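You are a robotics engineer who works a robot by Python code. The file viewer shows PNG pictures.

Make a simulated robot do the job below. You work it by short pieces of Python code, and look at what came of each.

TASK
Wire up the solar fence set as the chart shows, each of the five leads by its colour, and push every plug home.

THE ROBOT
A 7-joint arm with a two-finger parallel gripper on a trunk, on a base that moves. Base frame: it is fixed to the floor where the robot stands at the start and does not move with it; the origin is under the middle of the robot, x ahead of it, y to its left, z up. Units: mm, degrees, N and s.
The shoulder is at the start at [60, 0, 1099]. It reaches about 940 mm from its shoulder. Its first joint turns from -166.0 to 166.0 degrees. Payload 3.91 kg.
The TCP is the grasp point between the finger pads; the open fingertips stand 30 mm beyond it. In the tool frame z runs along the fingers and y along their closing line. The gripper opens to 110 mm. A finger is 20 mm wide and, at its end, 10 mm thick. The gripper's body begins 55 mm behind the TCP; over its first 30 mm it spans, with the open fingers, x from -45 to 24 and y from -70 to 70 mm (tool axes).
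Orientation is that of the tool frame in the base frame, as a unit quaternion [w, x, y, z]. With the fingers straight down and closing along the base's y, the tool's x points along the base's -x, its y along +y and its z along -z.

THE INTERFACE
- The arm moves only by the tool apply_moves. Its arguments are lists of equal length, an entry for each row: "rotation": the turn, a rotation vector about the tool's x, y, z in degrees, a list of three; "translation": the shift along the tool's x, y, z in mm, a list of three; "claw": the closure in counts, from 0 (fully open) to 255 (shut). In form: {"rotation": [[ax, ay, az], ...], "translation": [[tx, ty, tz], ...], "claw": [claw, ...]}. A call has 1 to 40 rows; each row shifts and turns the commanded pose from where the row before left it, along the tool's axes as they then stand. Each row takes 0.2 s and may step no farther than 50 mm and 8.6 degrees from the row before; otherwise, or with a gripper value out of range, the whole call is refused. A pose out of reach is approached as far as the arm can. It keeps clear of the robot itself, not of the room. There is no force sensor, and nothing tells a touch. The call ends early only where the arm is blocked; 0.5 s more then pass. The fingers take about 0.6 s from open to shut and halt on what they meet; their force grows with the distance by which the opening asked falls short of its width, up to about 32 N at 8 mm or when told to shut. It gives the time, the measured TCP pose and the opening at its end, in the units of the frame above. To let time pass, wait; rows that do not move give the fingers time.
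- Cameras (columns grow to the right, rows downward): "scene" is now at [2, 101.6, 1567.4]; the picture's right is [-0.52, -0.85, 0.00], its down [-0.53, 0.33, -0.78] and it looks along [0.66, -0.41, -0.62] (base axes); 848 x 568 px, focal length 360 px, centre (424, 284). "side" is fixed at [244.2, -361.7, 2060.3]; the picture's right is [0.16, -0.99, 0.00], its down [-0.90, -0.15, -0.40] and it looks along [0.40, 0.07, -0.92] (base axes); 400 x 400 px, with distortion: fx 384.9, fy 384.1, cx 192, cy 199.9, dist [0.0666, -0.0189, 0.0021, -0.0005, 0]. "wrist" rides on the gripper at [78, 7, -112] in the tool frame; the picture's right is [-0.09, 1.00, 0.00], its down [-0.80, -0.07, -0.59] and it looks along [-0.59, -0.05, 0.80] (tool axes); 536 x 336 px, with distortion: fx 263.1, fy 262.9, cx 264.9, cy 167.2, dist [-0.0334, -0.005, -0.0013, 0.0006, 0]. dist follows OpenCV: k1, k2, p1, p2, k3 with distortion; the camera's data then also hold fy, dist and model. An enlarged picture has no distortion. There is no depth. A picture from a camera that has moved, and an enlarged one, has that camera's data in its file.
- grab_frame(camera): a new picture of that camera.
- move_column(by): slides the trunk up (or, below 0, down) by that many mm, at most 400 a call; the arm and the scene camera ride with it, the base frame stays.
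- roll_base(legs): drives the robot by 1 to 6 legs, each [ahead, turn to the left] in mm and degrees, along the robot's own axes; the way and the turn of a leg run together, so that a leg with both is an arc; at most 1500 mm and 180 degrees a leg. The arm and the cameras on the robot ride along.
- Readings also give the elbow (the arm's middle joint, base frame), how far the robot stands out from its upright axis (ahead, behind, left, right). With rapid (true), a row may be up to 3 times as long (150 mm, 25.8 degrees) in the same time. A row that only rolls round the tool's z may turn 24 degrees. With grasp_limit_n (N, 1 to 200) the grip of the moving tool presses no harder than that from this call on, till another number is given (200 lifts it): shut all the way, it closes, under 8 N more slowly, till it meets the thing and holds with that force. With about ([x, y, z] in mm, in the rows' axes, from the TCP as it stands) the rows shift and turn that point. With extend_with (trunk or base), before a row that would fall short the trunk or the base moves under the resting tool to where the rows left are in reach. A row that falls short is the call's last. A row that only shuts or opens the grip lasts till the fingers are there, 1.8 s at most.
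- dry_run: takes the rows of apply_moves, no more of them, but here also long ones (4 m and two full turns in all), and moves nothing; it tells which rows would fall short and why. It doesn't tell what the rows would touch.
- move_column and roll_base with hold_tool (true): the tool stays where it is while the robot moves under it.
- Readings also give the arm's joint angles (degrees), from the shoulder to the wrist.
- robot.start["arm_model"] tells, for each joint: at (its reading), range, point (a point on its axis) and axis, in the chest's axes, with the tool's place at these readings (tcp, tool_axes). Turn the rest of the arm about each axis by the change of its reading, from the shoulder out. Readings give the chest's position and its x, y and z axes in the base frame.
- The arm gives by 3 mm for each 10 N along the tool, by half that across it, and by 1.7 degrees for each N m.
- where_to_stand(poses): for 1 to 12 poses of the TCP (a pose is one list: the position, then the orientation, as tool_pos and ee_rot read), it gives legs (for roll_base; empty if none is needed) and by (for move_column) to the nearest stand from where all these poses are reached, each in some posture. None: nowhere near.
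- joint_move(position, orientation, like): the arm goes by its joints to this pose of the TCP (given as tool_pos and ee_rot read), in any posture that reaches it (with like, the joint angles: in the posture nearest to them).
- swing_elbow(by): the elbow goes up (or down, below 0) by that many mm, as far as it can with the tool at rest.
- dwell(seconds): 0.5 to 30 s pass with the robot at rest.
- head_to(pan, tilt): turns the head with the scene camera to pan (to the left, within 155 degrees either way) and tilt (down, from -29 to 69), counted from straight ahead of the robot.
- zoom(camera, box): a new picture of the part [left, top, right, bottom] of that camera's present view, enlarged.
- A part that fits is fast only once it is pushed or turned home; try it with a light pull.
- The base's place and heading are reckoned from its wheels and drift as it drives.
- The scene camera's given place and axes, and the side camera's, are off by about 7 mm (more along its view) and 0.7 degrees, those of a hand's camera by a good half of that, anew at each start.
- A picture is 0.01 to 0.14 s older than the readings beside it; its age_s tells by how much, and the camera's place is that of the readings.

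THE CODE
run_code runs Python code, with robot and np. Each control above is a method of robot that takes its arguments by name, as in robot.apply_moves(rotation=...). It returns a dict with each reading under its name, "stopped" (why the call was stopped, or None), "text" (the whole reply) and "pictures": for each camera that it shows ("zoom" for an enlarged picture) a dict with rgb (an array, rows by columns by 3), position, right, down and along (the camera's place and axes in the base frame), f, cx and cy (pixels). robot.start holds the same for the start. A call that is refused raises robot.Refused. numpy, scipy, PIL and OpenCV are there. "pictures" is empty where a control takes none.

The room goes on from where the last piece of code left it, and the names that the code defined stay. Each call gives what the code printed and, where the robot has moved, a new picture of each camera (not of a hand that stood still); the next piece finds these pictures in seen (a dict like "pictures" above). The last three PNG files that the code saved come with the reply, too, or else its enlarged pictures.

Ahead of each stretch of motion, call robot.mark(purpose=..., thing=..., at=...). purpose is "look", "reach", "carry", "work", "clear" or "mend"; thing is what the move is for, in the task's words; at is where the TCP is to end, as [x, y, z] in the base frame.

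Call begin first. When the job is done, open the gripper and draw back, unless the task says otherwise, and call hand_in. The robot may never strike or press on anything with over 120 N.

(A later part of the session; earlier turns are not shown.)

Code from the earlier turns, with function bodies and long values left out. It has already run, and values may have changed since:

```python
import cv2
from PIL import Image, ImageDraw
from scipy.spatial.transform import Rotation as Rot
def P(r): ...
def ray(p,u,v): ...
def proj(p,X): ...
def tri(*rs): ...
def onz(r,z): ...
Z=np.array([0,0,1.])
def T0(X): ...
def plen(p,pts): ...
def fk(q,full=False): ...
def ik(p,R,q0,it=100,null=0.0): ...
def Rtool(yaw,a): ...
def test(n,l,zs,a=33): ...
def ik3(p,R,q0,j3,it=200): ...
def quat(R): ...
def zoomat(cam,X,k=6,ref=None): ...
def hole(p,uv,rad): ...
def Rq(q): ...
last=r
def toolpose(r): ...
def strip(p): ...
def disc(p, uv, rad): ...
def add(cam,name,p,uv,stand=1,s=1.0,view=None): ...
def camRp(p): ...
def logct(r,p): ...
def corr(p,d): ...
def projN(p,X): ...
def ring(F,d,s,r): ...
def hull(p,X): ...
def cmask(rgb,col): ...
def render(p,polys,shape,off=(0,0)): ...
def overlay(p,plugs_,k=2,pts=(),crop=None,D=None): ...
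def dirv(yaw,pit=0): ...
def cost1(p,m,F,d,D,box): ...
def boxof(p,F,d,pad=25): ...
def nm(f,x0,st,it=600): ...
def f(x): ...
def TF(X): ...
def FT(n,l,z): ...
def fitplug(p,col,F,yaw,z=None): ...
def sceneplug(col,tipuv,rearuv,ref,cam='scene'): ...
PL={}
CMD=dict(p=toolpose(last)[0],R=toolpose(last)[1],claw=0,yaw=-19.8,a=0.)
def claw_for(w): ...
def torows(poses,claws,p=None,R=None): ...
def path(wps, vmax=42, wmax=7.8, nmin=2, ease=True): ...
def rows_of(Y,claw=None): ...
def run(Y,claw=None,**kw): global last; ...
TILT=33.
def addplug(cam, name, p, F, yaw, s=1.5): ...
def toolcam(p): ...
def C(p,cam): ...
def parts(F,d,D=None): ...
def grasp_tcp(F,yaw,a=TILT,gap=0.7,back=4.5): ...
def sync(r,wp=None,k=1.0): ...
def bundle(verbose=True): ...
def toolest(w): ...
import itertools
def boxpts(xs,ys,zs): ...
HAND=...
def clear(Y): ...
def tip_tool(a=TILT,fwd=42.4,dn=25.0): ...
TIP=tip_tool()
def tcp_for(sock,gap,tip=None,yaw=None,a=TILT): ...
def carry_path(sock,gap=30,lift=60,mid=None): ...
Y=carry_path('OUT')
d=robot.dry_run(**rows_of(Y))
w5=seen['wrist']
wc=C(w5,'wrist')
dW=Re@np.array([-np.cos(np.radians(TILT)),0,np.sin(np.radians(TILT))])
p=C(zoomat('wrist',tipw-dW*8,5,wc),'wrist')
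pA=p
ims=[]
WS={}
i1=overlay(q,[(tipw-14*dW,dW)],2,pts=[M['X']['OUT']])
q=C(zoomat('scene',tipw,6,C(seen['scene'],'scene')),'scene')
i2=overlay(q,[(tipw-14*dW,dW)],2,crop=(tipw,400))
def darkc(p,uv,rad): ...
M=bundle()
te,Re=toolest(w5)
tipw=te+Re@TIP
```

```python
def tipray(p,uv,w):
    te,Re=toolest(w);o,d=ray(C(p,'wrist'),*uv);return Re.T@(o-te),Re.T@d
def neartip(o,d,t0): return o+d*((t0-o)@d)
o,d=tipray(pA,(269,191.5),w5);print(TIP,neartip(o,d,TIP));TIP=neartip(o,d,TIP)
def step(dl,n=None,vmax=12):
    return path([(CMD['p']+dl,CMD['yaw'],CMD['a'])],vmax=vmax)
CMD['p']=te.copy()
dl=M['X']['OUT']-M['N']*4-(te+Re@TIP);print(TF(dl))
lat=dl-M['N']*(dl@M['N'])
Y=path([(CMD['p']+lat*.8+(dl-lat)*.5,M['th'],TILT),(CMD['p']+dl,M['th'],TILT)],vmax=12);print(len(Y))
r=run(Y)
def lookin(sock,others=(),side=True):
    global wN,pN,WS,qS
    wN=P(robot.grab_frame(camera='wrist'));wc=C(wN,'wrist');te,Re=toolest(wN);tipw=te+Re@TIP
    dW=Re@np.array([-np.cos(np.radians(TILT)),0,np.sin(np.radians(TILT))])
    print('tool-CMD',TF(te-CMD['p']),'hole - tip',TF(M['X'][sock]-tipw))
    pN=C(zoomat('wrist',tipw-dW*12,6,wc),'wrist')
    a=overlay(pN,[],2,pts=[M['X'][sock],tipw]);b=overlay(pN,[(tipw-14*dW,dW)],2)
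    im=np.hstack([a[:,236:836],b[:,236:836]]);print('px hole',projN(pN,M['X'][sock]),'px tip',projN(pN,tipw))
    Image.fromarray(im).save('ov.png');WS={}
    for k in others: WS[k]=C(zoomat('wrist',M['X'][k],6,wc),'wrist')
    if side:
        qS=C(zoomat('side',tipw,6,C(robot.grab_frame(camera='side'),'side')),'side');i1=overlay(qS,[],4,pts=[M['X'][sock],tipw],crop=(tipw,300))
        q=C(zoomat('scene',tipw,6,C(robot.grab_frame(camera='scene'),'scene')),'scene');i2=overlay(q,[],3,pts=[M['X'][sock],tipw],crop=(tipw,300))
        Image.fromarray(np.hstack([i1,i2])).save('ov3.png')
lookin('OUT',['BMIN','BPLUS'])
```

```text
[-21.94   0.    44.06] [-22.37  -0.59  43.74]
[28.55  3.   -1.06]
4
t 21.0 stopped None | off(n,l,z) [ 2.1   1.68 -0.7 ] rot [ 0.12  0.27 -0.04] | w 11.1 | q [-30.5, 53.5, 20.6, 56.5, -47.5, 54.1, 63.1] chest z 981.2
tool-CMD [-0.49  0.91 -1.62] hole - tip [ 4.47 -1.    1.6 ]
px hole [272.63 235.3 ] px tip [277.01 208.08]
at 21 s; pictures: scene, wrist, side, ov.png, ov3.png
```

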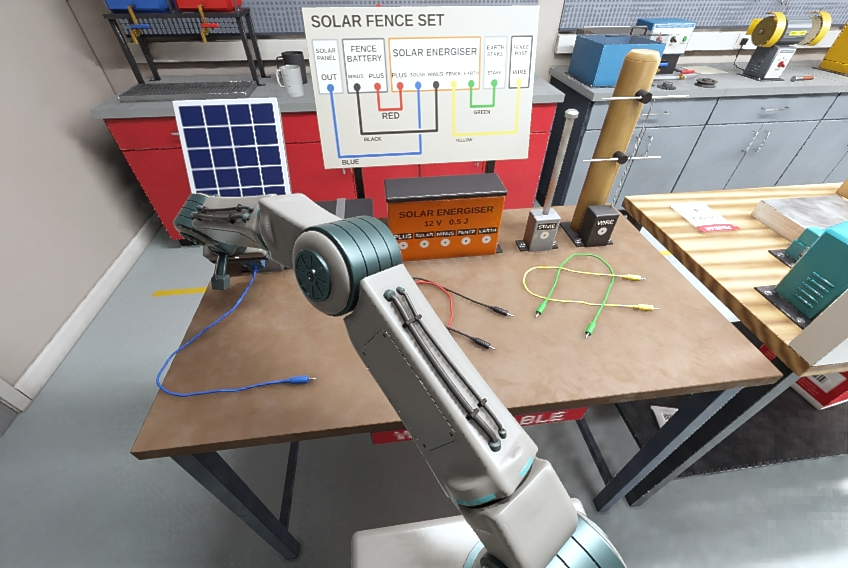

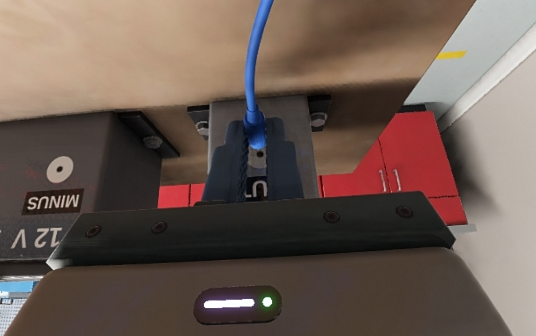

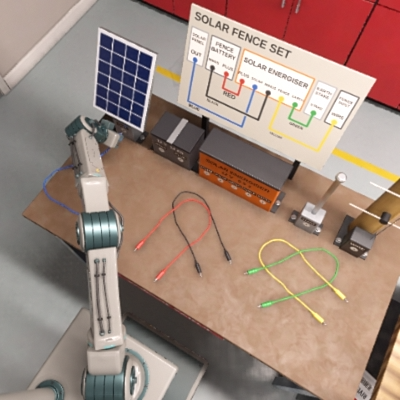

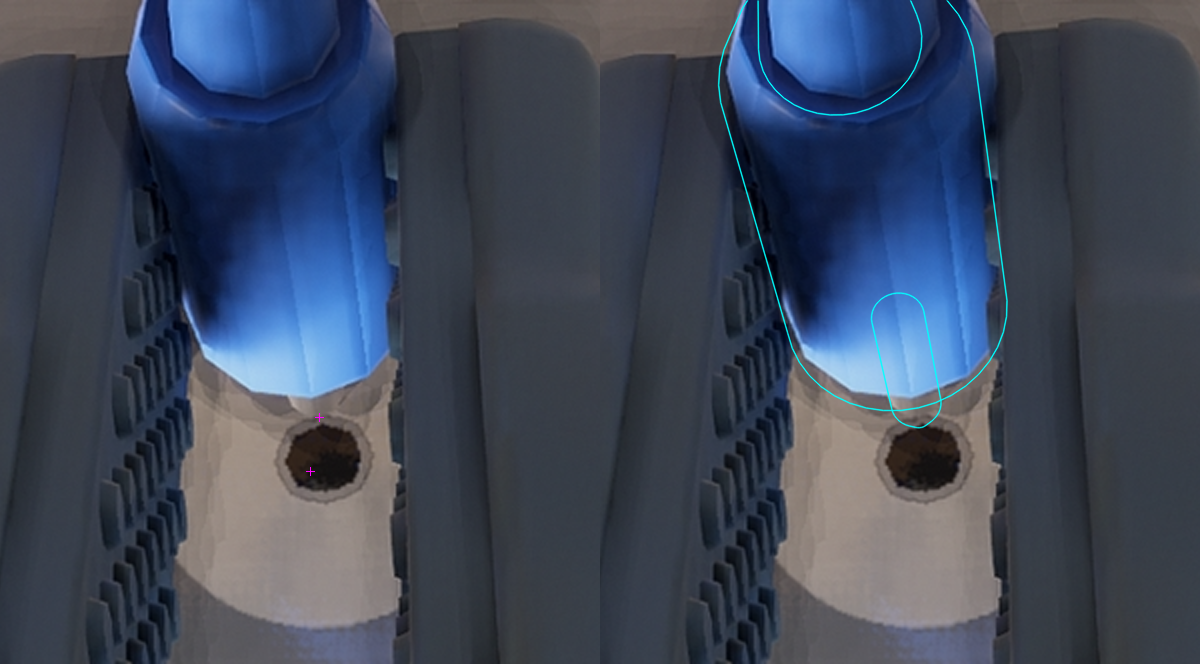

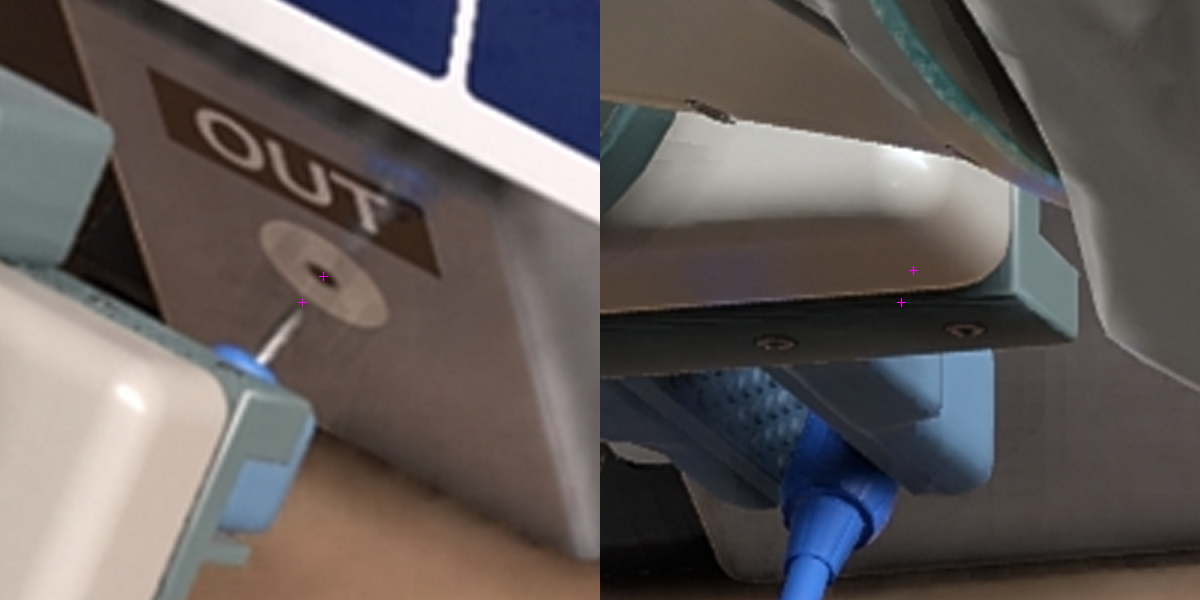

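```python
def jac(p,X):
    B=np.array([M['N'],M['L'],Z]);return np.array([(projN(p,X+b*.5)-projN(p,X-b*.5)) for b in B]).T
def rel(sock,obs,prior=None):
    # obs: (picture, hole px - tip px, sigma) -> hole - tip in n,l,z
    A=[];b=[]
    for p,d,s in obs: A.append(jac(p,M['X'][sock])/s);b.append(np.array(d)/s)
    if prior is not None: A.append(np.array([[1,0,0]])/prior[1]);b.append([prior[0]/prior[1]])
    A=np.vstack(A);b=np.concatenate(b);x=np.linalg.lstsq(A,b,rcond=None)[0];print('hole - tip',x,'res',A@x-b);return x
x=rel('OUT',[(pN,(4,28),1.5),(qS,(22/4,-35/4),.7)])
print(jac(pN,M['X']['OUT']))
add('wrist','OUT',pN['raw'],(280,230),s=1.0)
u=darkc(WS['BMIN'],projN(WS['BMIN'],M['X']['BMIN']),40);print(u,projN(WS['BMIN'],M['X']['BMIN']));add('wrist','BMIN',WS['BMIN']['raw'],u,s=1.0)
M=bundle();print(list(M['V'].values())[-3:])
te,Re=toolest(wN)
o,d=tipray(pN,(276,202),wN);T2=neartip(o,d,TIP);print(T2,TF(M['X']['OUT']-te-Re@T2))
big=cv2.resize(pN['rgb'][170:270,226:326],None,fx=8,fy=8,interpolation=cv2.INTER_CUBIC);Image.fromarray(big).save('big.png')
```

```text
hole - tip [ 6.03 -0.07  1.2 ] res [0.11 0.07 0.15 0.23]
[[ 0.71  8.04  0.36]
 [ 3.18 -0.6   7.41]]
[278.08 158.32] [274.47 164.89]
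cost 26.2 203
wrist [ 3.    0.04 -5.04 -0.18  0.61  0.07] | scene [ 0.71  7.21  7.07 -0.37 -0.1  -0.35] | th -20.46 | n 899.25 | z 911.64 | l [ 355.06  198.58  122.68   19.83  -32.07  -83.93 -135.88 -187.82 -338.61 -493.38] | zp 866.15 | fw 9.66 | fz 29.44
sigma wrist [0.33 0.51 0.52 0.12 0.1  0.07] th n z [0.13 0.77 0.73] l 2.017226979714653 zp 0.6166016980285365
[array([ 0.43, -0.04,  0.26, -0.04,  0.04,  0.07]), array([ 0.14, -0.3 , -0.49,  0.02,  0.06,  0.03]), array([-0.39,  0.27,  0.24, -0.03, -0.02, -0.06])]
[-21.75  -0.66  44.14] [4.25 0.01 1.85]
at 21 s; pictures: big.png
```

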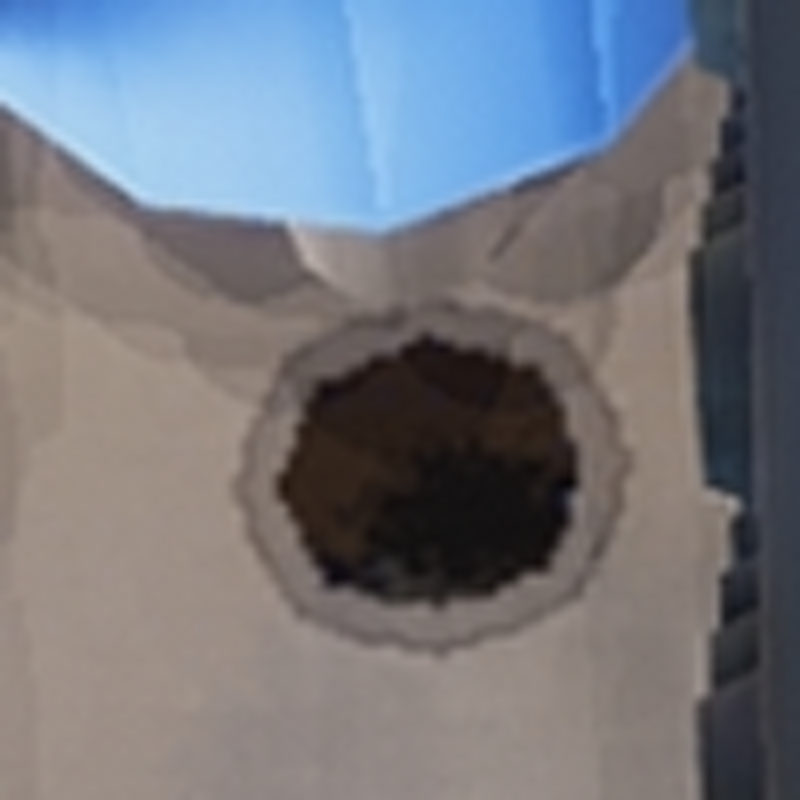

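```python
TIP=T2+Re.T@(-M['N']*.9+Z*.4)
def pushrows(ds):
    # ds: list of (n,l,z) offsets from the commanded pose
    return np.array([np.r_[CMD['p']+FT(*d),CMD['yaw'],CMD['a']] for d in ds])
robot.mark(purpose='work',thing='push the blue plug home in OUT',at=[float(v) for v in CMD['p']+FT(21,0,1.4)])
r=run(pushrows([(1.5,0,1.4),(4,0,1.4),(7,0,1.4),(10,0,1.4)]))
lookin('OUT',['BMIN'])
u=darkc(WS['BMIN'],projN(WS['BMIN'],M['X']['BMIN']),40);print(u,projN(WS['BMIN'],M['X']['BMIN']))
```

```text
t 22.0 stopped None | off(n,l,z) [-0.09  0.21 -1.1 ] rot [-0.02  0.55 -0.21] | w 11.1 | q [-30.4, 54.9, 20.9, 53.4, -47.0, 55.3, 61.2] chest z 981.2
tool-CMD [-1.38  1.12 -0.56] hole - tip [-3.54 -0.66 -0.61]
px hole [269.29 192.58] px tip [277.6  209.23]
[285.26 170.69] [275.21 165.59]
at 22 s; pictures: scene, wrist, side, ov.png, ov3.png
```

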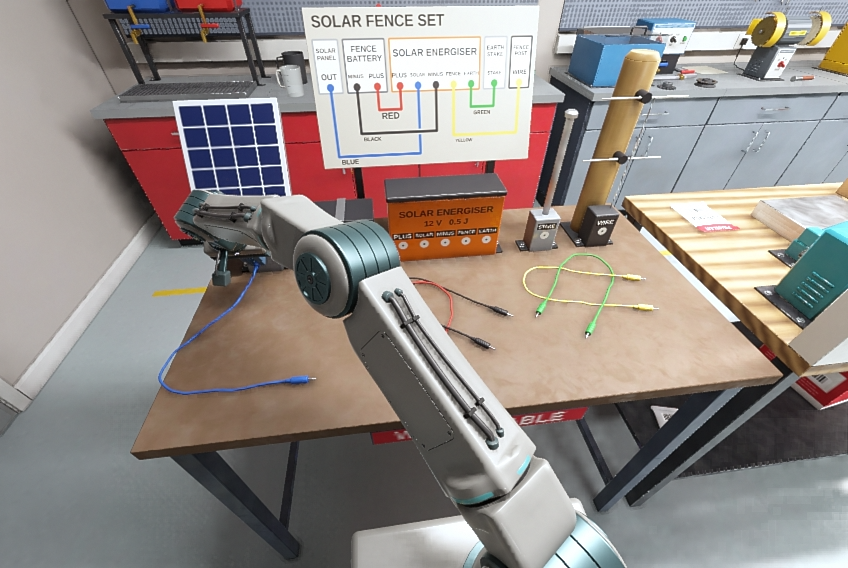

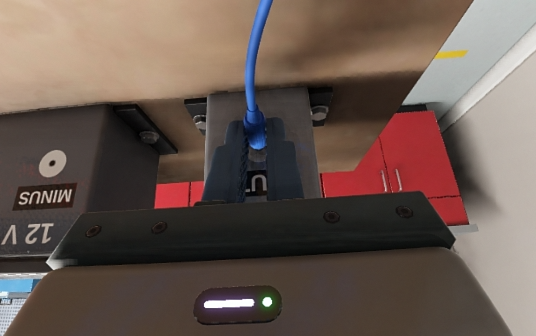

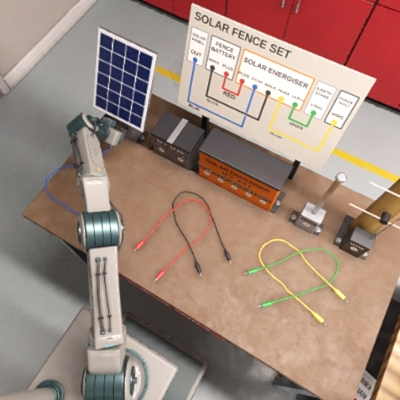

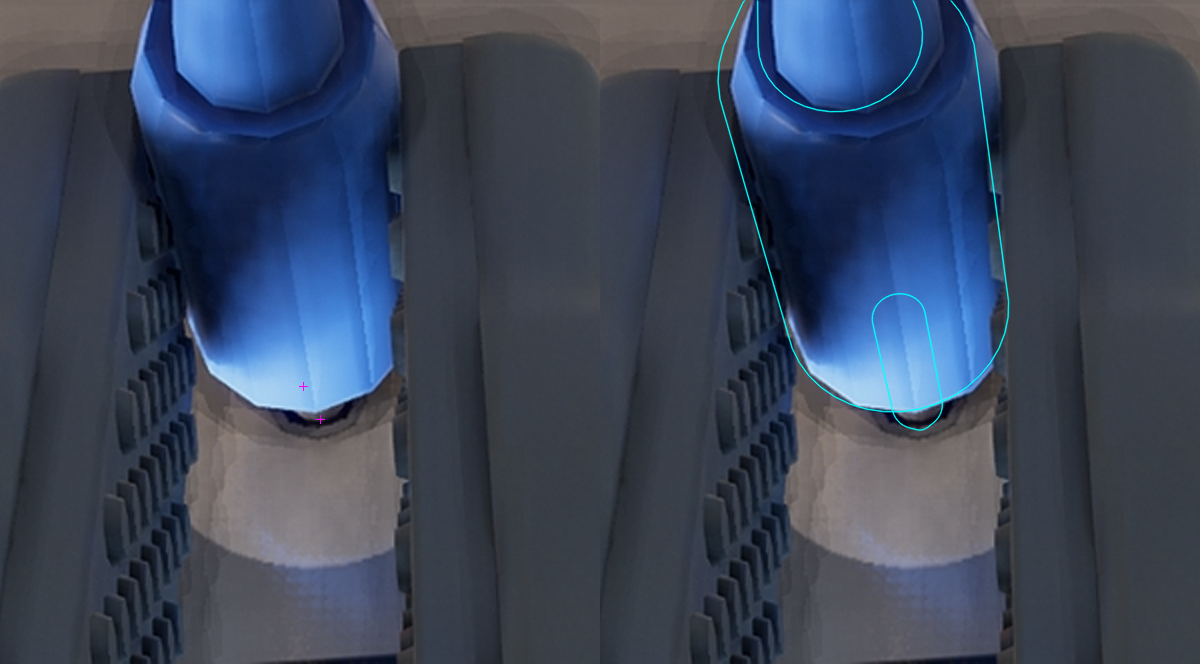

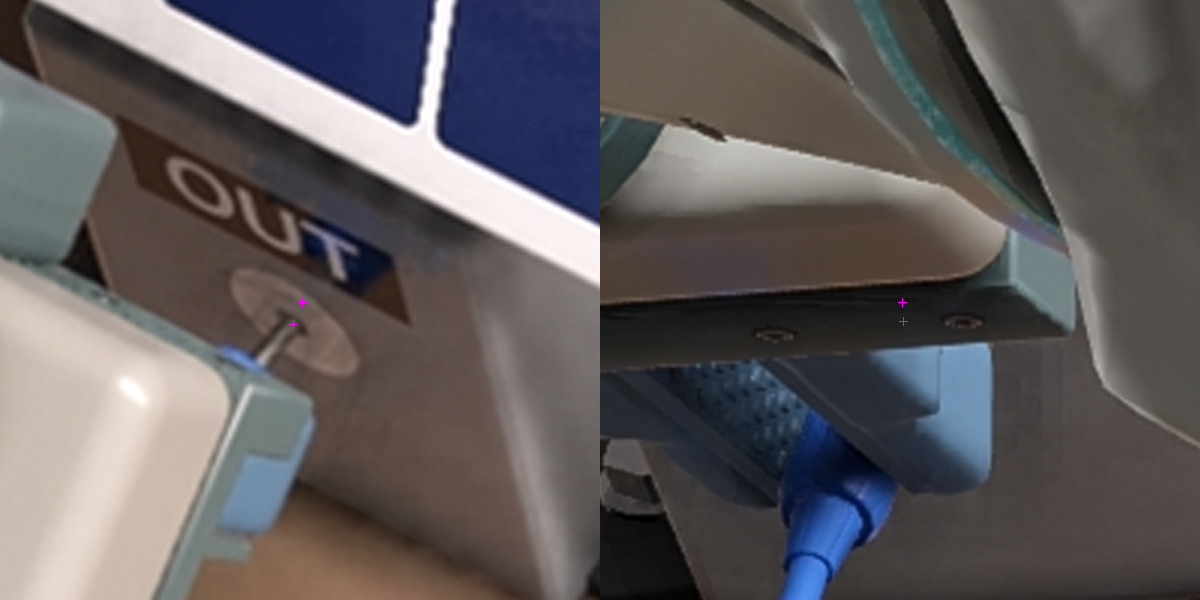

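```python
r=run(pushrows([(3,0,0),(6.5,0,0),(9.5,0,0),(12,0,0),(13.5,0,0)]))
lookin('OUT',['BMIN'])
u=darkc(WS['BMIN'],projN(WS['BMIN'],M['X']['BMIN'])+[8,0],40);print(u,projN(WS['BMIN'],M['X']['BMIN']))
```

```text
t 23.4 stopped None | off(n,l,z) [-3.69  1.13 -1.9 ] rot [ 0.34  0.93 -0.38] | w 11.1 | q [-30.3, 57.1, 21.4, 48.8, -46.1, 57.0, 58.8] chest z 980.9
tool-CMD [-3.55  1.06 -1.35] hole - tip [-14.69  -0.49   0.46]
px hole [261.54 157.82] px tip [277.6  209.23]
[251.5  165.93] [237.78 165.78]
at 23 s; pictures: scene, wrist, side, ov.png, ov3.png
```

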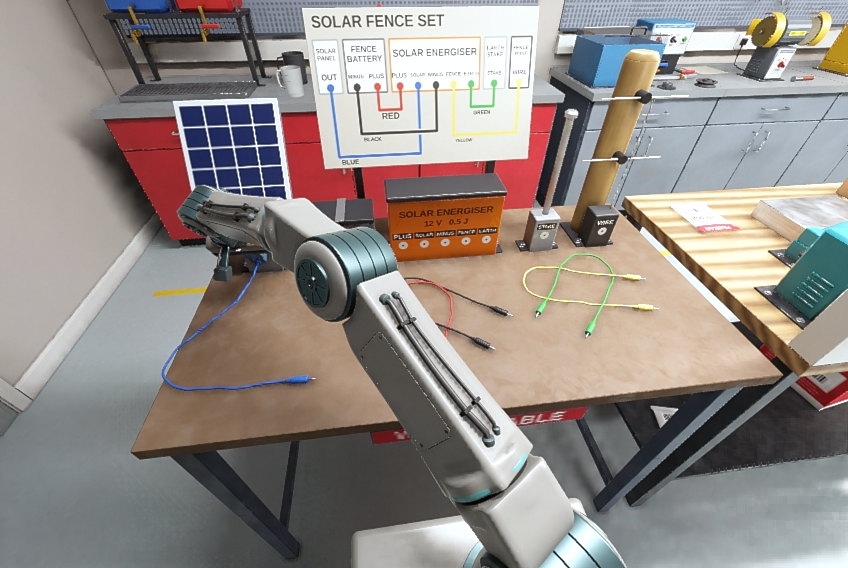

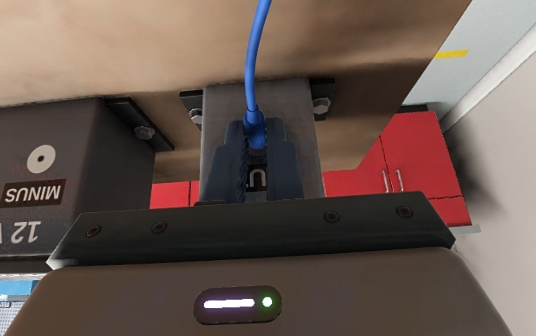

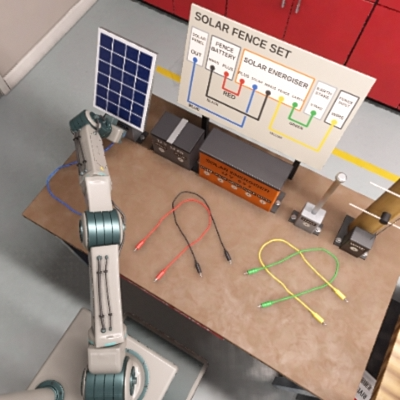

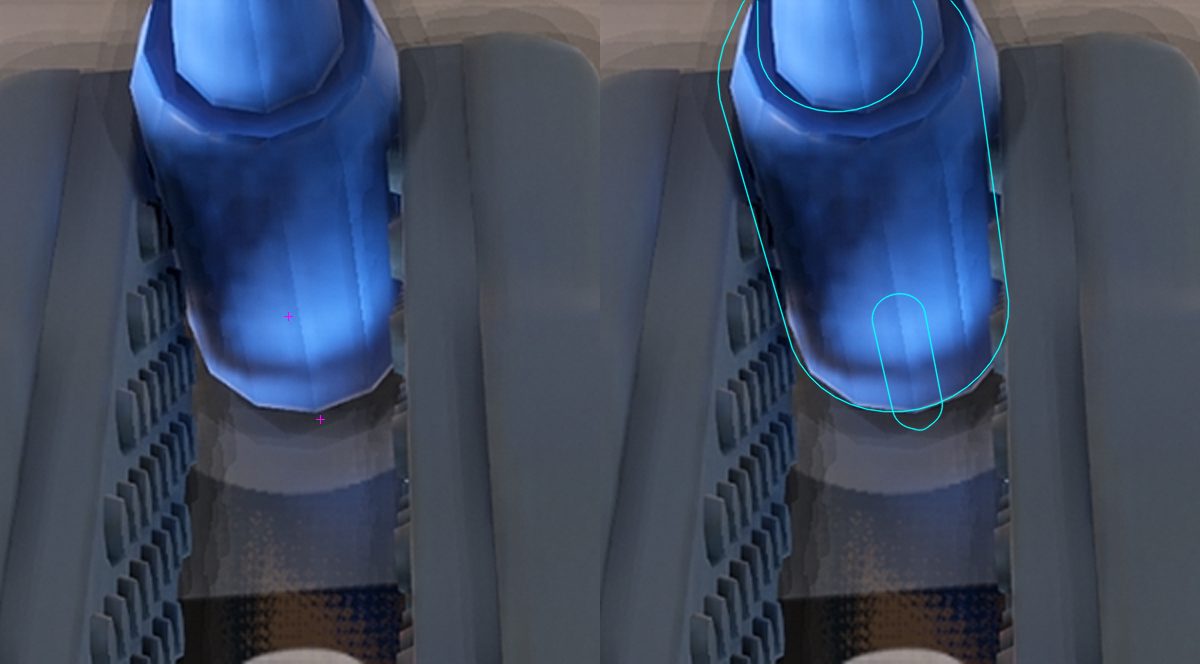

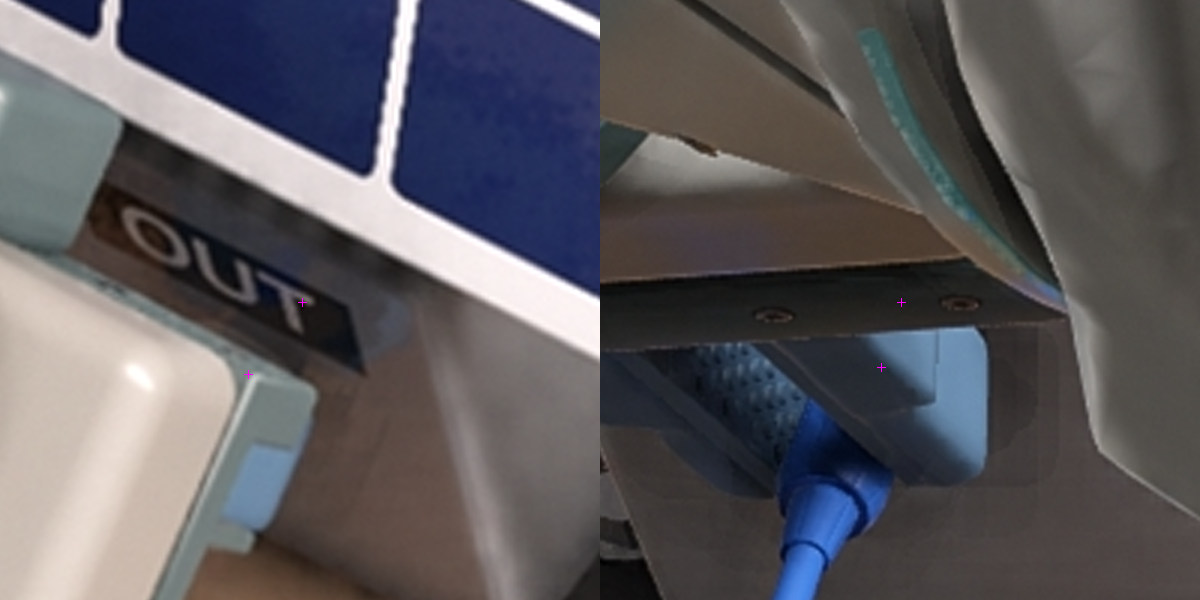

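```python
pHome=pN;bHome=WS['BMIN'];uHome=u
def bearing(p,uv): return np.array([(uv[0]-p['cx'])/p['f'],(uv[1]-p['cy'])/p['f']])*1578
robot.mark(purpose='work',thing='light pull on the blue plug in OUT',at=[float(v) for v in CMD['p']+FT(-4.2,0,0)])
r=run(pushrows([(-2.5,0,0),(-4.2,0,0),(-4.2,0,0)]))
lookin('OUT',['BMIN'],side=False)
u=darkc(WS['BMIN'],projN(WS['BMIN'],M['X']['BMIN'])+[8,0],40);print(bearing(WS['BMIN'],u)-bearing(bHome,uHome));print(jac(WS['BMIN'],M['X']['BMIN']))
def enh(p): 
    a=p['rgb'][150:300,200:350].astype(float);a=np.clip((a-a.min())/(np.percentile(a,70)-a.min()),0,1)*255
    return cv2.resize(a.astype(np.uint8),None,fx=4,fy=4,interpolation=cv2.INTER_CUBIC)
Image.fromarray(np.hstack([enh(pHome),enh(pN)])).save('ov.png')
```

```text
t 24.0 stopped None | off(n,l,z) [ 0.36  0.97 -2.1 ] rot [ 0.34  0.49 -0.22] | w 11.1 | q [-30.3, 56.6, 21.1, 50.0, -46.4, 56.1, 59.5] chest z 980.3
tool-CMD [-0.63  0.9  -1.28] hole - tip [-13.61  -0.39   0.07]
px hole [263.31 159.85] px tip [277.6  209.23]
[-2.47  2.75]
[[ 6.98  7.46 -2.05]
 [ 2.98 -0.6   7.2 ]]
at 24 s; pictures: scene, wrist, side, ov.png
```

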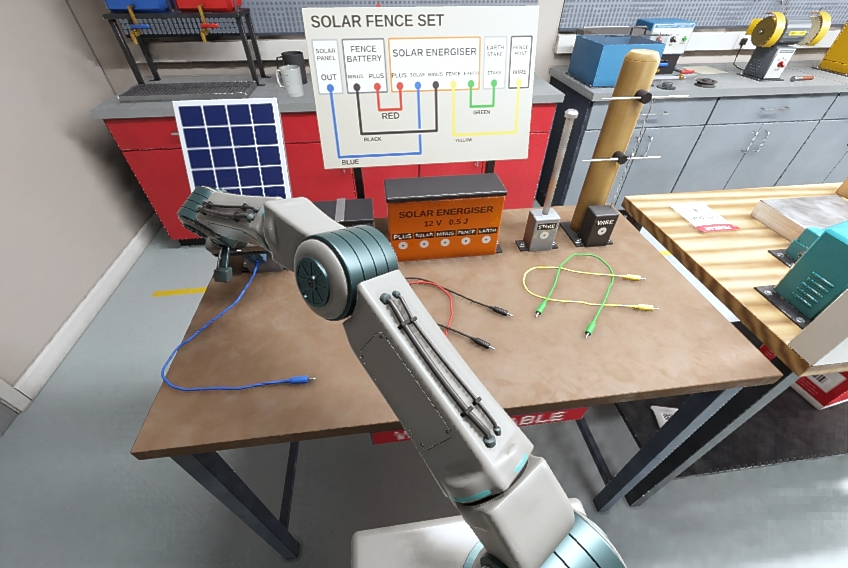

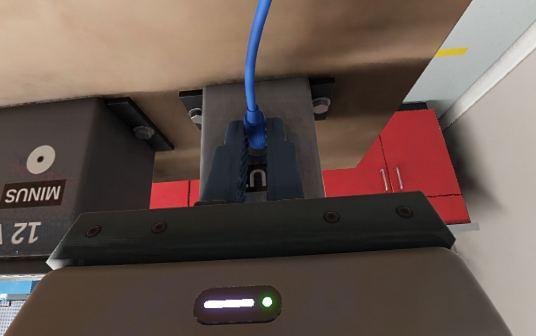

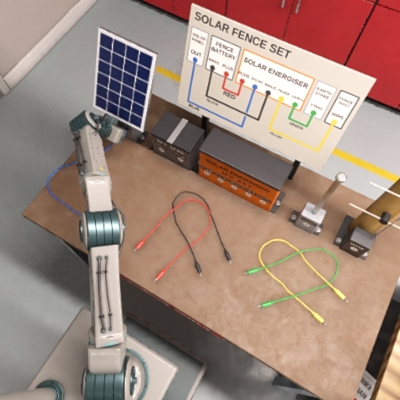

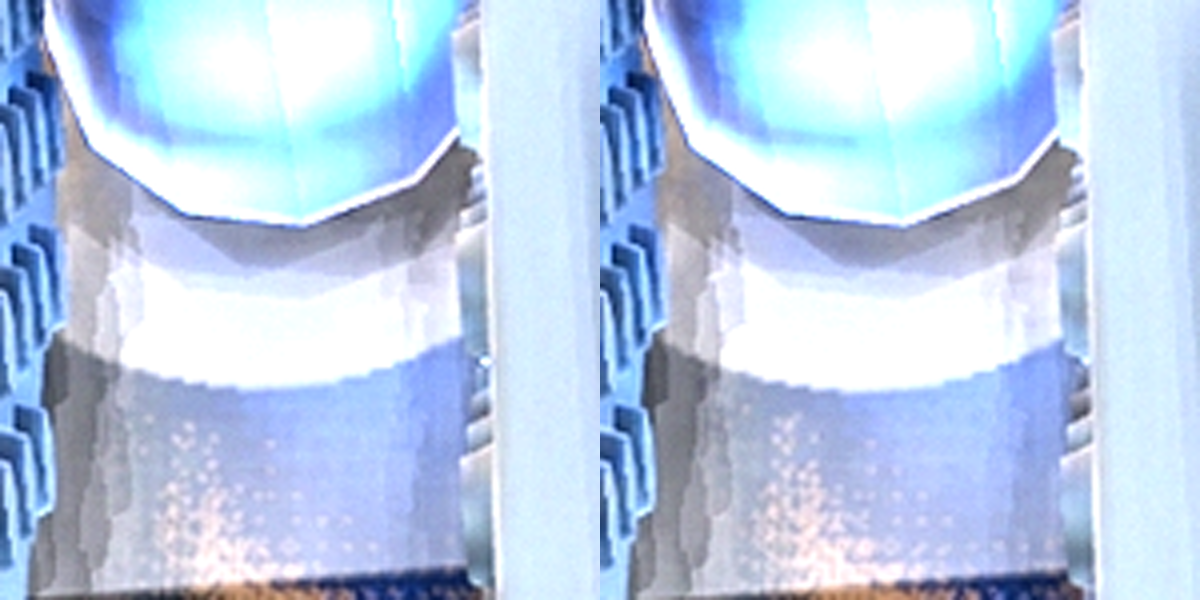

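```python
r=run(pushrows([(-1.3,0,0),(-1.3,0,0)]))
lookin('OUT',['BMIN'],side=False)
u=darkc(WS['BMIN'],projN(WS['BMIN'],M['X']['BMIN'])+[8,0],40);print(bearing(WS['BMIN'],u)-bearing(bHome,uHome))
Image.fromarray(np.hstack([enh(pHome),enh(pN)])).save('ov.png')
```

```text
t 24.7 stopped None | off(n,l,z) [ 1.53  1.03 -2.3 ] rot [ 0.22  0.25 -0.37] | w 11.1 | q [-30.4, 56.3, 20.9, 50.5, -46.6, 55.7, 59.9] chest z 980.3
tool-CMD [1.55 1.15 0.19] hole - tip [-14.61  -0.74  -1.6 ]
px hole [258.79 143.35] px tip [277.6  209.23]
[-1.94  3.77]
at 25 s; pictures: scene, wrist, side, ov.png
```

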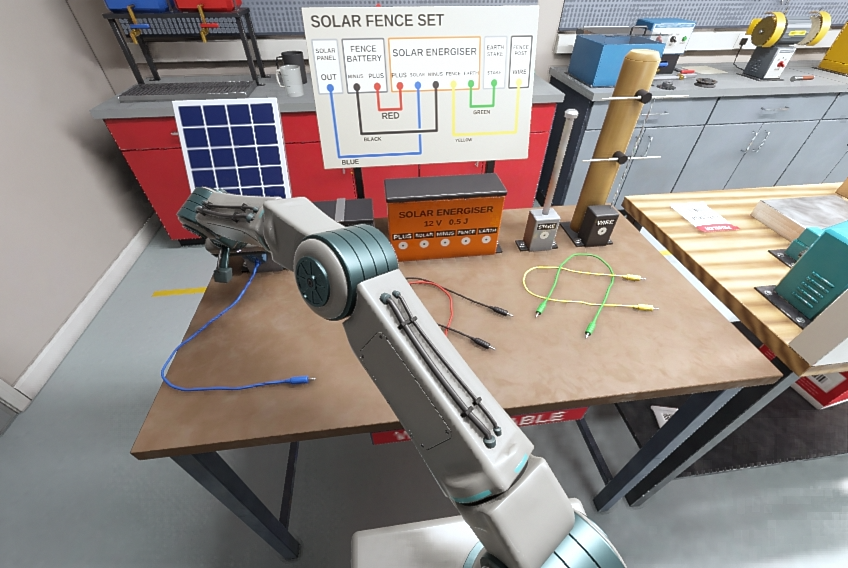

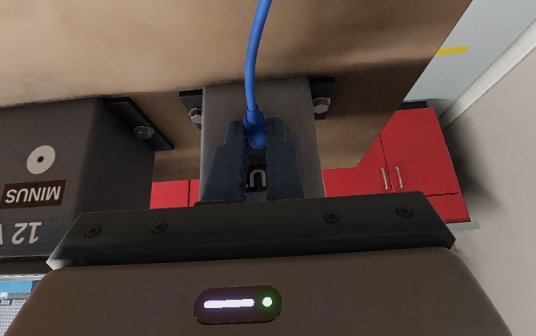

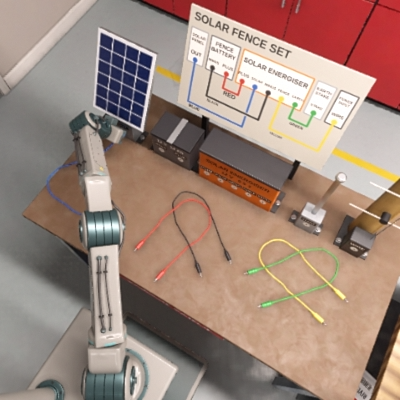

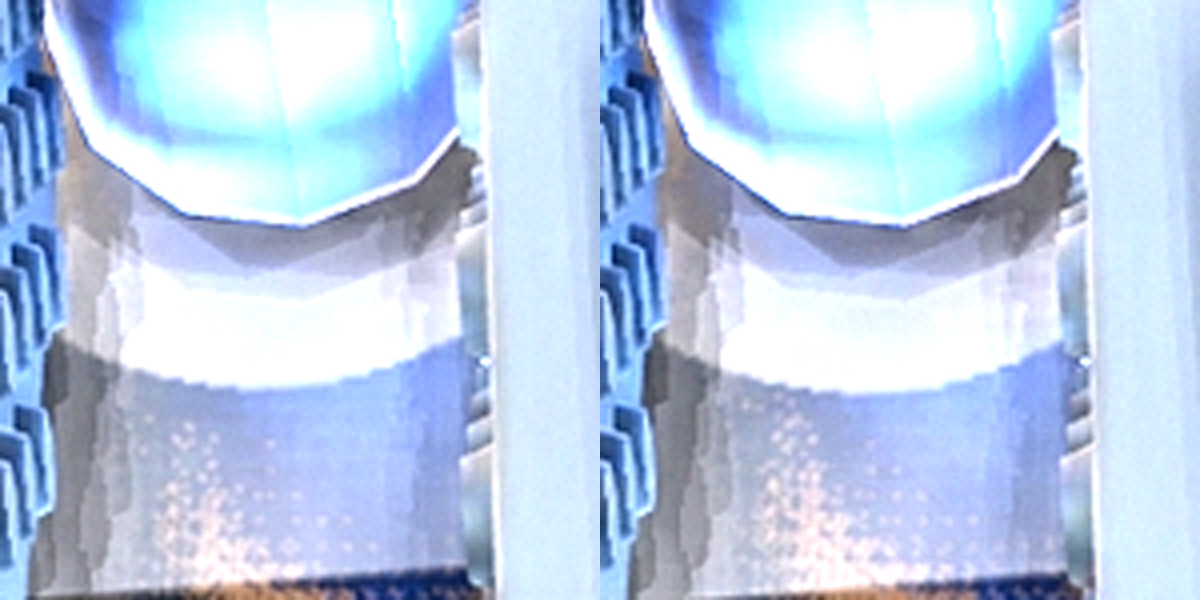

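```python
def fl(v): return [round(float(x),1) for x in v]
def release(thing,w=34):
    p0=CMD['p'].copy();end=p0-M['N']*22+Z*30
    robot.mark(purpose='clear',thing=thing,at=fl(end))
    Y=np.array([np.r_[p,CMD['yaw'],CMD['a']] for p in(p0+M['N']*1.2,p0+M['N']*1.2,p0-M['N']*4+Z*6,p0-M['N']*13+Z*18,end)])
    return run(Y,[claw_for(20),claw_for(w-4)]+[claw_for(w)]*3)
def near(y,ref): return y+360*round((ref-y)/360)
def reach_path(F,yaw,up=16,zmid=985,mid=None,frac=.5):
    g=grasp_tcp(F,yaw);p0=CMD['p'];y0=CMD['yaw'];pre=g+Z*up
    m=(p0+pre)/2 if mid is None else mid
    m=np.r_[m[:2],zmid]
    return path([(m,y0+(yaw-y0)*frac,TILT),(pre+Z*35,y0+(yaw-y0)*.95,TILT),(pre,yaw,TILT)],vmax=42,wmax=8.0)
def tryrun(Y,claw,purpose,thing,at):
    clear(Y);d=robot.dry_run(**rows_of(Y,claw));print(len(Y),'rows:',d['text'])
    if 'every row' in d['text']:
        robot.mark(purpose=purpose,thing=thing,at=fl(at));return run(Y,claw)
def edgefit(p,F,yaw,z=None,free='xy'):
    # fit the plug's outline to the picture's edges
    z=F[2] if z is None else z;x=np.array([F[0],F[1],yaw]);im=p['rgb'].astype(np.float32)**.6
    from scipy.ndimage import map_coordinates
    def pts(x):
        b,rl,pn=parts(np.r_[x[:2],z],dirv(x[2]));hs=[hull(p,X) for X in(b,rl,pn)];P_=[];N_=[]
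        for i,h in enumerate(hs):
            h2=np.vstack([h,h[:1]]);s=np.r_[0,np.cumsum(np.linalg.norm(np.diff(h2,axis=0),axis=1))];t=np.linspace(0,s[-1],[90,50,30][i],endpoint=False)
            f=lambda t:np.c_[np.interp(t%s[-1],s,h2[:,0]),np.interp(t%s[-1],s,h2[:,1])]
            q=f(t);tg=f(t+1)-f(t-1);n=np.c_[tg[:,1],-tg[:,0]];n/=np.linalg.norm(n,axis=1)[:,None]
            ok=np.array([all(cv2.pointPolygonTest(hs[j],(float(a),float(b_)),False)<0 for j in range(3) if j!=i and not(i==1 and j==0)) for a,b_ in q])
            P_.append(q[ok]);N_.append(n[ok])
        return np.vstack(P_),np.vstack(N_)
    for sg,st in((5,[1.5,1.5,2]),(2,[.5,.5,1]),(1,[.3,.3,.5])):
        b=cv2.GaussianBlur(im,(0,0),sg);gx=cv2.Sobel(b,cv2.CV_32F,1,0);gy=cv2.Sobel(b,cv2.CV_32F,0,1)
        def f(x):
            q,n=pts(x);c=[q[:,1],q[:,0]]
            g=np.array([map_coordinates(gx[...,k],c,order=1)*n[:,0]+map_coordinates(gy[...,k],c,order=1)*n[:,1] for k in range(3)])
            return -np.sqrt(np.linalg.norm(g,axis=0)).mean()*1000
        x=nm(f,x,st,120)
    return np.r_[x[:2],z],float(x[2])
def lookplug(F,yaw):
    global wN,pN,FG,YG
    wN=P(robot.grab_frame(camera='wrist'));wc=C(wN,'wrist');te,Re=toolest(wN)
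    pN=C(zoomat('wrist',F-dirv(yaw)*16,5,wc),'wrist');FG,YG=edgefit(pN,F,yaw)
    d=FG-F;print('tool-CMD',TF(te-CMD['p']),'| plug shift along, across',round(d@dirv(yaw),1),round(d@dirv(yaw+90),1),'yaw',round(YG-yaw,1))
    Image.fromarray(overlay(pN,[(FG,dirv(YG))],2)).save('ov.png')
release('blue plug in OUT')
CMD['p']+=FT(0,1.,-1.)
yaw=PL['k2'][1];F=M['X']['k2t']-14*dirv(yaw)
Y=reach_path(F,yaw,mid=FT(720,110,0))
r=tryrun(Y,claw_for(34),'reach','black lead, first plug',grasp_tcp(F,yaw))
if r: lookplug(F,yaw)
```

```text
t 26.1 stopped None | off(n,l,z) [ 1.88  2.13 -0.1 ] rot [ 0.16  0.12 -0.27] | w 34.5 | q [-30.8, 51.5, 20.9, 54.8, -45.8, 56.8, 61.1] chest z 980.3
gap to fronts, over table: {'fing': (33, 17), 'motor': (50, 80), 'body': (64, 77), 'cam': (56, 68), 'wrist': (56, 128)}
19 rows: every row is in reach
t 30.2 stopped None | off(n,l,z) [-1.94  1.34  1.56] rot [-0.06  0.39 -0.19] | w 34.5 | q [-7.1, 34.5, -10.1, 95.3, -21.4, 72.8, 136.9] chest z 979.0
tool-CMD [-2.9   1.16  0.56] | plug shift along, across 1.5 -0.3 yaw -0.3
at 30 s; pictures: scene, wrist, side, ov.png
```

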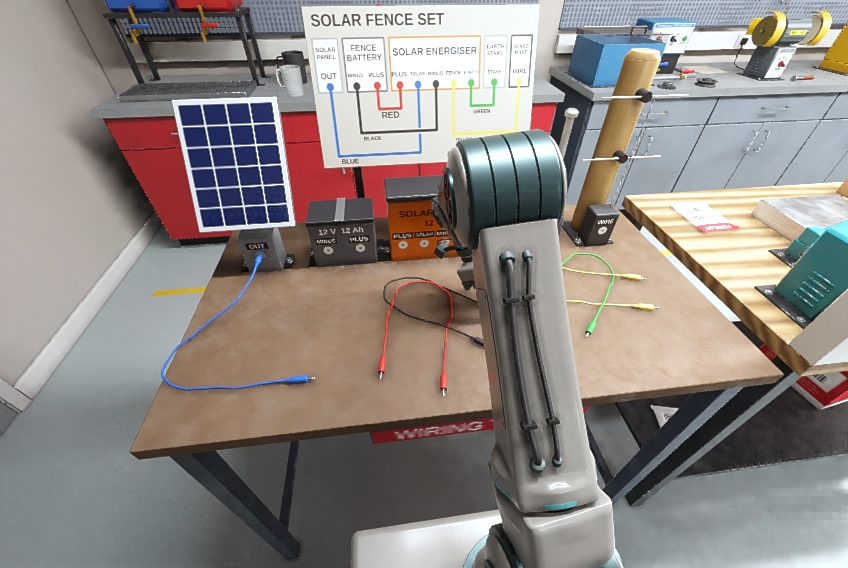

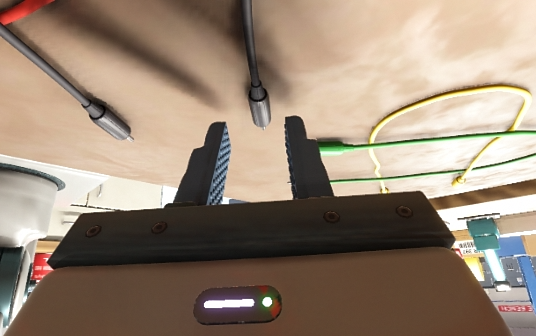

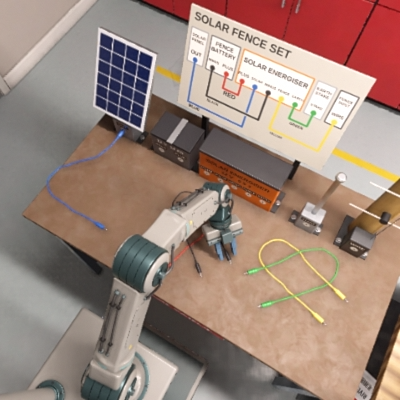

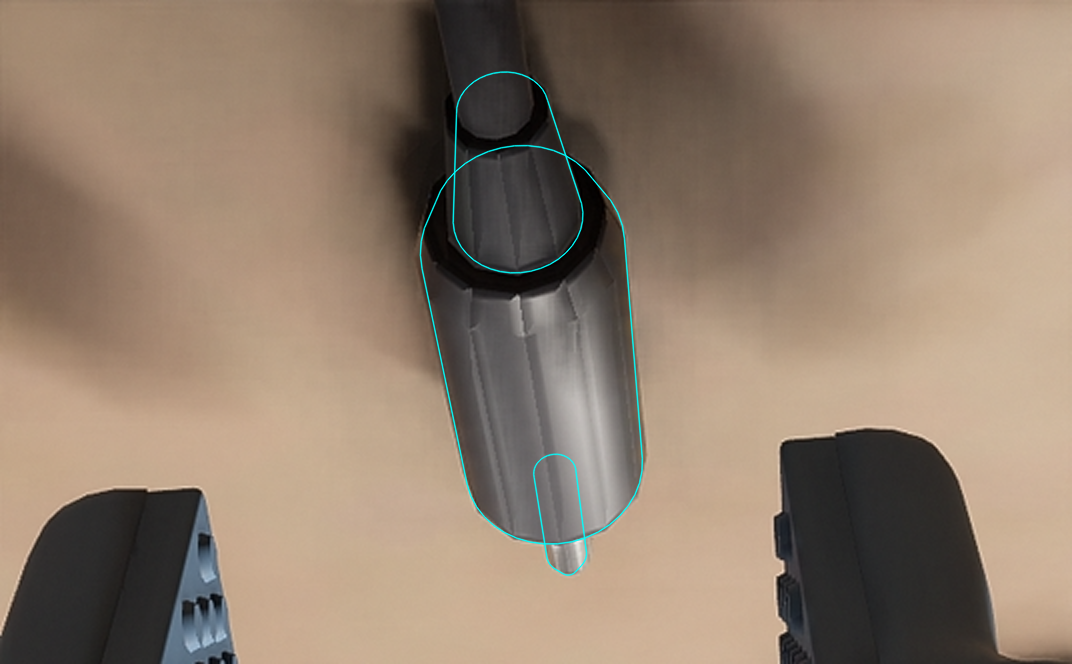

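```python
def grip(F0=None,gap=0.7):
    global pG,TIP
    te,Re=toolest(wN);cam=C(wN,'wrist')['position'];tr=toolpose(last)[0]
    zs=[te[2],tr[2]];h=cam[2]-FG[2];D=np.linalg.norm((FG-cam)[:2])
    if F0 is not None: zs.append(te[2]-((FG-F0)@dirv(YG))*h/D)
    dz=np.mean(zs)-te[2]
    Fr=cam+(FG-cam)*(h+dz)/h;Fr[2]=FG[2];te=te+Z*dz
    g=grasp_tcp(Fr,YG,gap=gap);dl=g-te;print('dz',round(dz,2),'to go along, across, z',round(dl@dirv(YG),1),round(dl@dirv(YG+90),1),round(dl[2],1))
    yawerr=np.degrees(Rot.from_matrix(Re@CMD['R'].T).as_rotvec())[2];y0=CMD['yaw'];y1=YG-yawerr*.7
    CMD['p']=te.copy();h_=dl-Z*dl[2]
    Y=np.array([np.r_[te+h_*a+Z*dl[2]*b,y0+(y1-y0)*a,TILT] for a,b in((.6,.35),(1,.75),(1,.95),(1,1),(1,1),(1,1))])
    w0=110*(1-CMD['claw']/255)
    r=run(Y,[claw_for(w0-3),claw_for(w0-7),claw_for(22),claw_for(17),claw_for(11),255])
    TIP=tip_tool(fwd=42.4,dn=24.3+gap)
    w=P(robot.grab_frame(camera='wrist'));te,Re=toolest(w);dW=Re@np.array([-np.cos(np.radians(TILT)),0,np.sin(np.radians(TILT))]);tipw=te+Re@TIP
    pG=C(zoomat('wrist',tipw-dW*24,5,C(w,'wrist')),'wrist');Image.fromarray(overlay(pG,[(tipw-14*dW,dW)],2)).save('ov.png')
    return r
r=grip(F)
q=C(zoomat('scene',M['X']['OUT']-M['N']*15,6,C(seen['scene'],'scene')),'scene')
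Image.fromarray(overlay(q,[(M['X']['OUT'],M['N'])],3,crop=(M['X']['OUT']-M['N']*15,250))).save('ov2.png')
```

```text
dz 0.04 to go along, across, z 0.7 2.8 -16.6
t 32.1 stopped None | off(n,l,z) [ 0.89 -1.04  0.86] rot [-0.06  0.28 -0.09] | w 11.5 | q [-6.9, 36.4, -10.3, 95.0, -21.2, 71.3, 137.4] chest z 978.9
at 32 s; pictures: scene, wrist, side, ov.png, ov2.png
```

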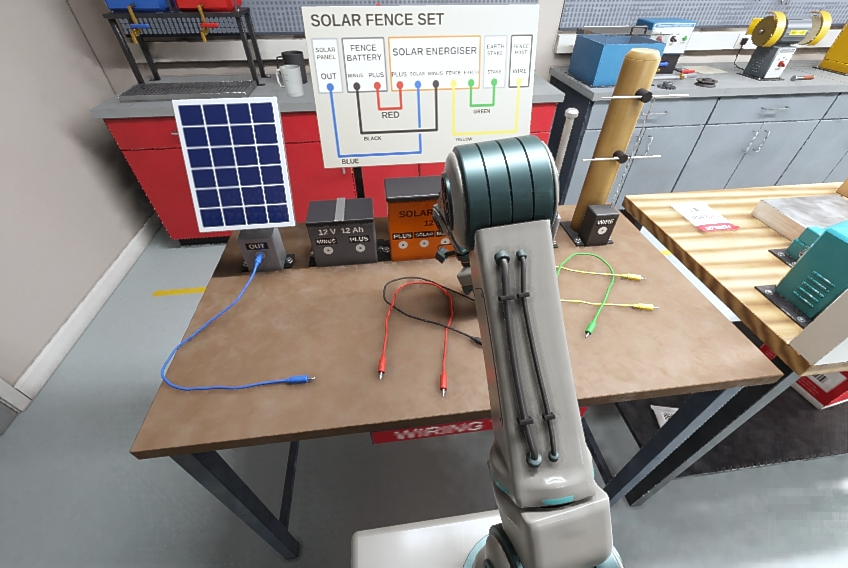

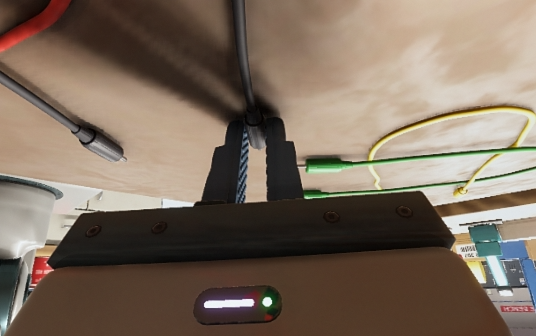

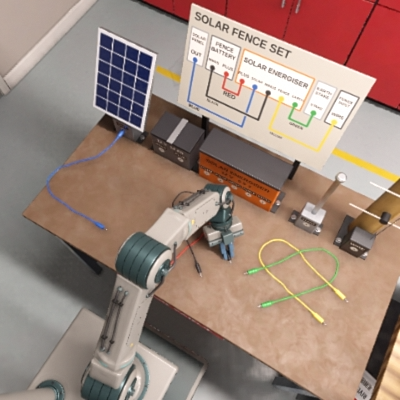

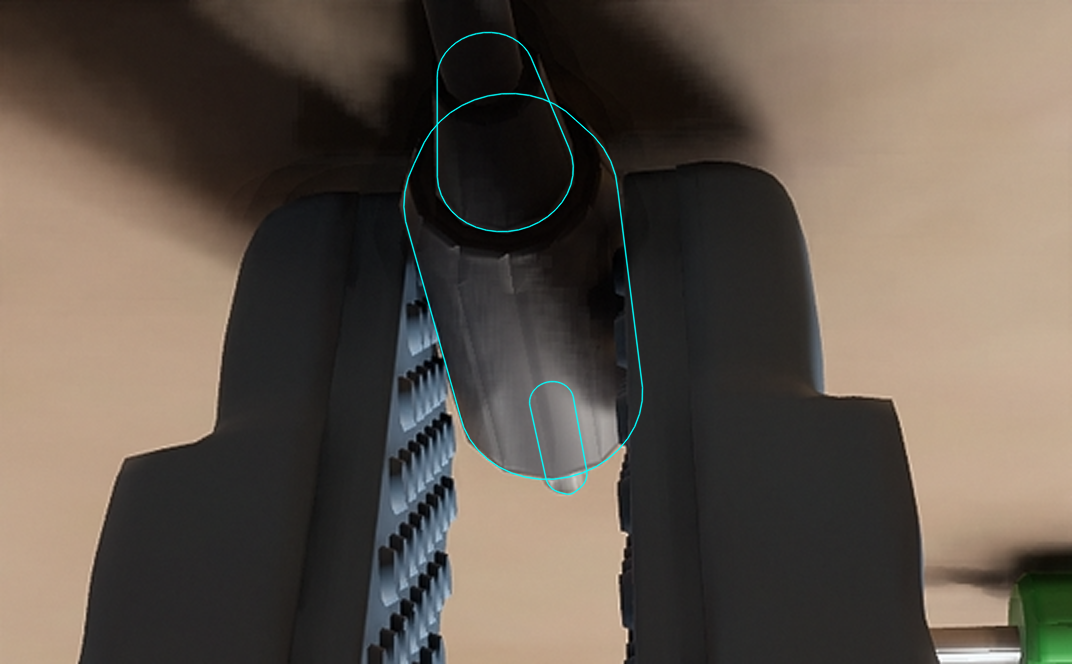

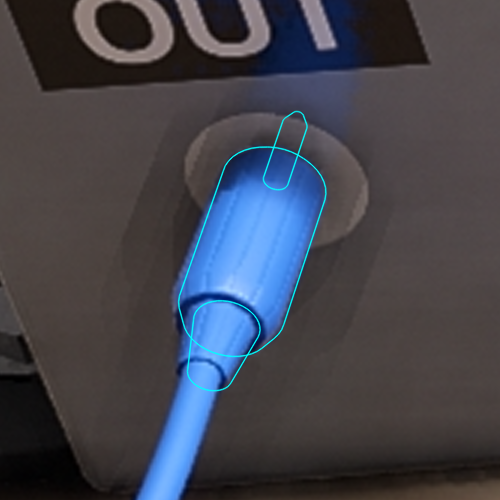

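```python
def carry_path(sock,gap=9,lift=70,mid=None,frac=.58):
    p0=CMD['p'];y0=CMD['yaw'];y1=near(M['th'],y0) if abs(y0-M['th'])>200 else M['th'];p1=tcp_for(sock,gap)
    m=(p0*.5+p1*.5) if mid is None else mid
    m=np.r_[m[:2],p0[2]+lift]
    return path([(p0+Z*22,y0+(y1-y0)*.03,TILT),(m,y0+(y1-y0)*frac,TILT),(p1-M['N']*28+Z*3,y0+(y1-y0)*.96,TILT),(p1,y1,TILT)],vmax=30,wmax=7.5)
Y=carry_path('BMIN',mid=FT(785,20,0),lift=75)
r=tryrun(Y,None,'carry','black lead, first plug, to the battery MINUS',tcp_for('BMIN',-14))
if r: lookin('BMIN',['BPLUS','EPLUS'])
```

```text
gap to fronts, over table: {'fing': (27, 12), 'motor': (44, 76), 'body': (60, 73), 'cam': (59, 64), 'wrist': (60, 124)}
20 rows: every row is in reach
t 36.6 stopped None | off(n,l,z) [ 4.61 -0.3  -1.04] rot [0.27 0.02 0.11] | w 11.4 | q [-15.1, 38.0, 19.4, 85.3, -47.4, 37.1, 61.6] chest z 978.9
tool-CMD [ 2.26 -0.45 -1.51] hole - tip [6.77 0.43 1.55]
px hole [286.53 237.77] px tip [278.12 204.55]
at 37 s; pictures: scene, wrist, side, ov.png, ov3.png
```

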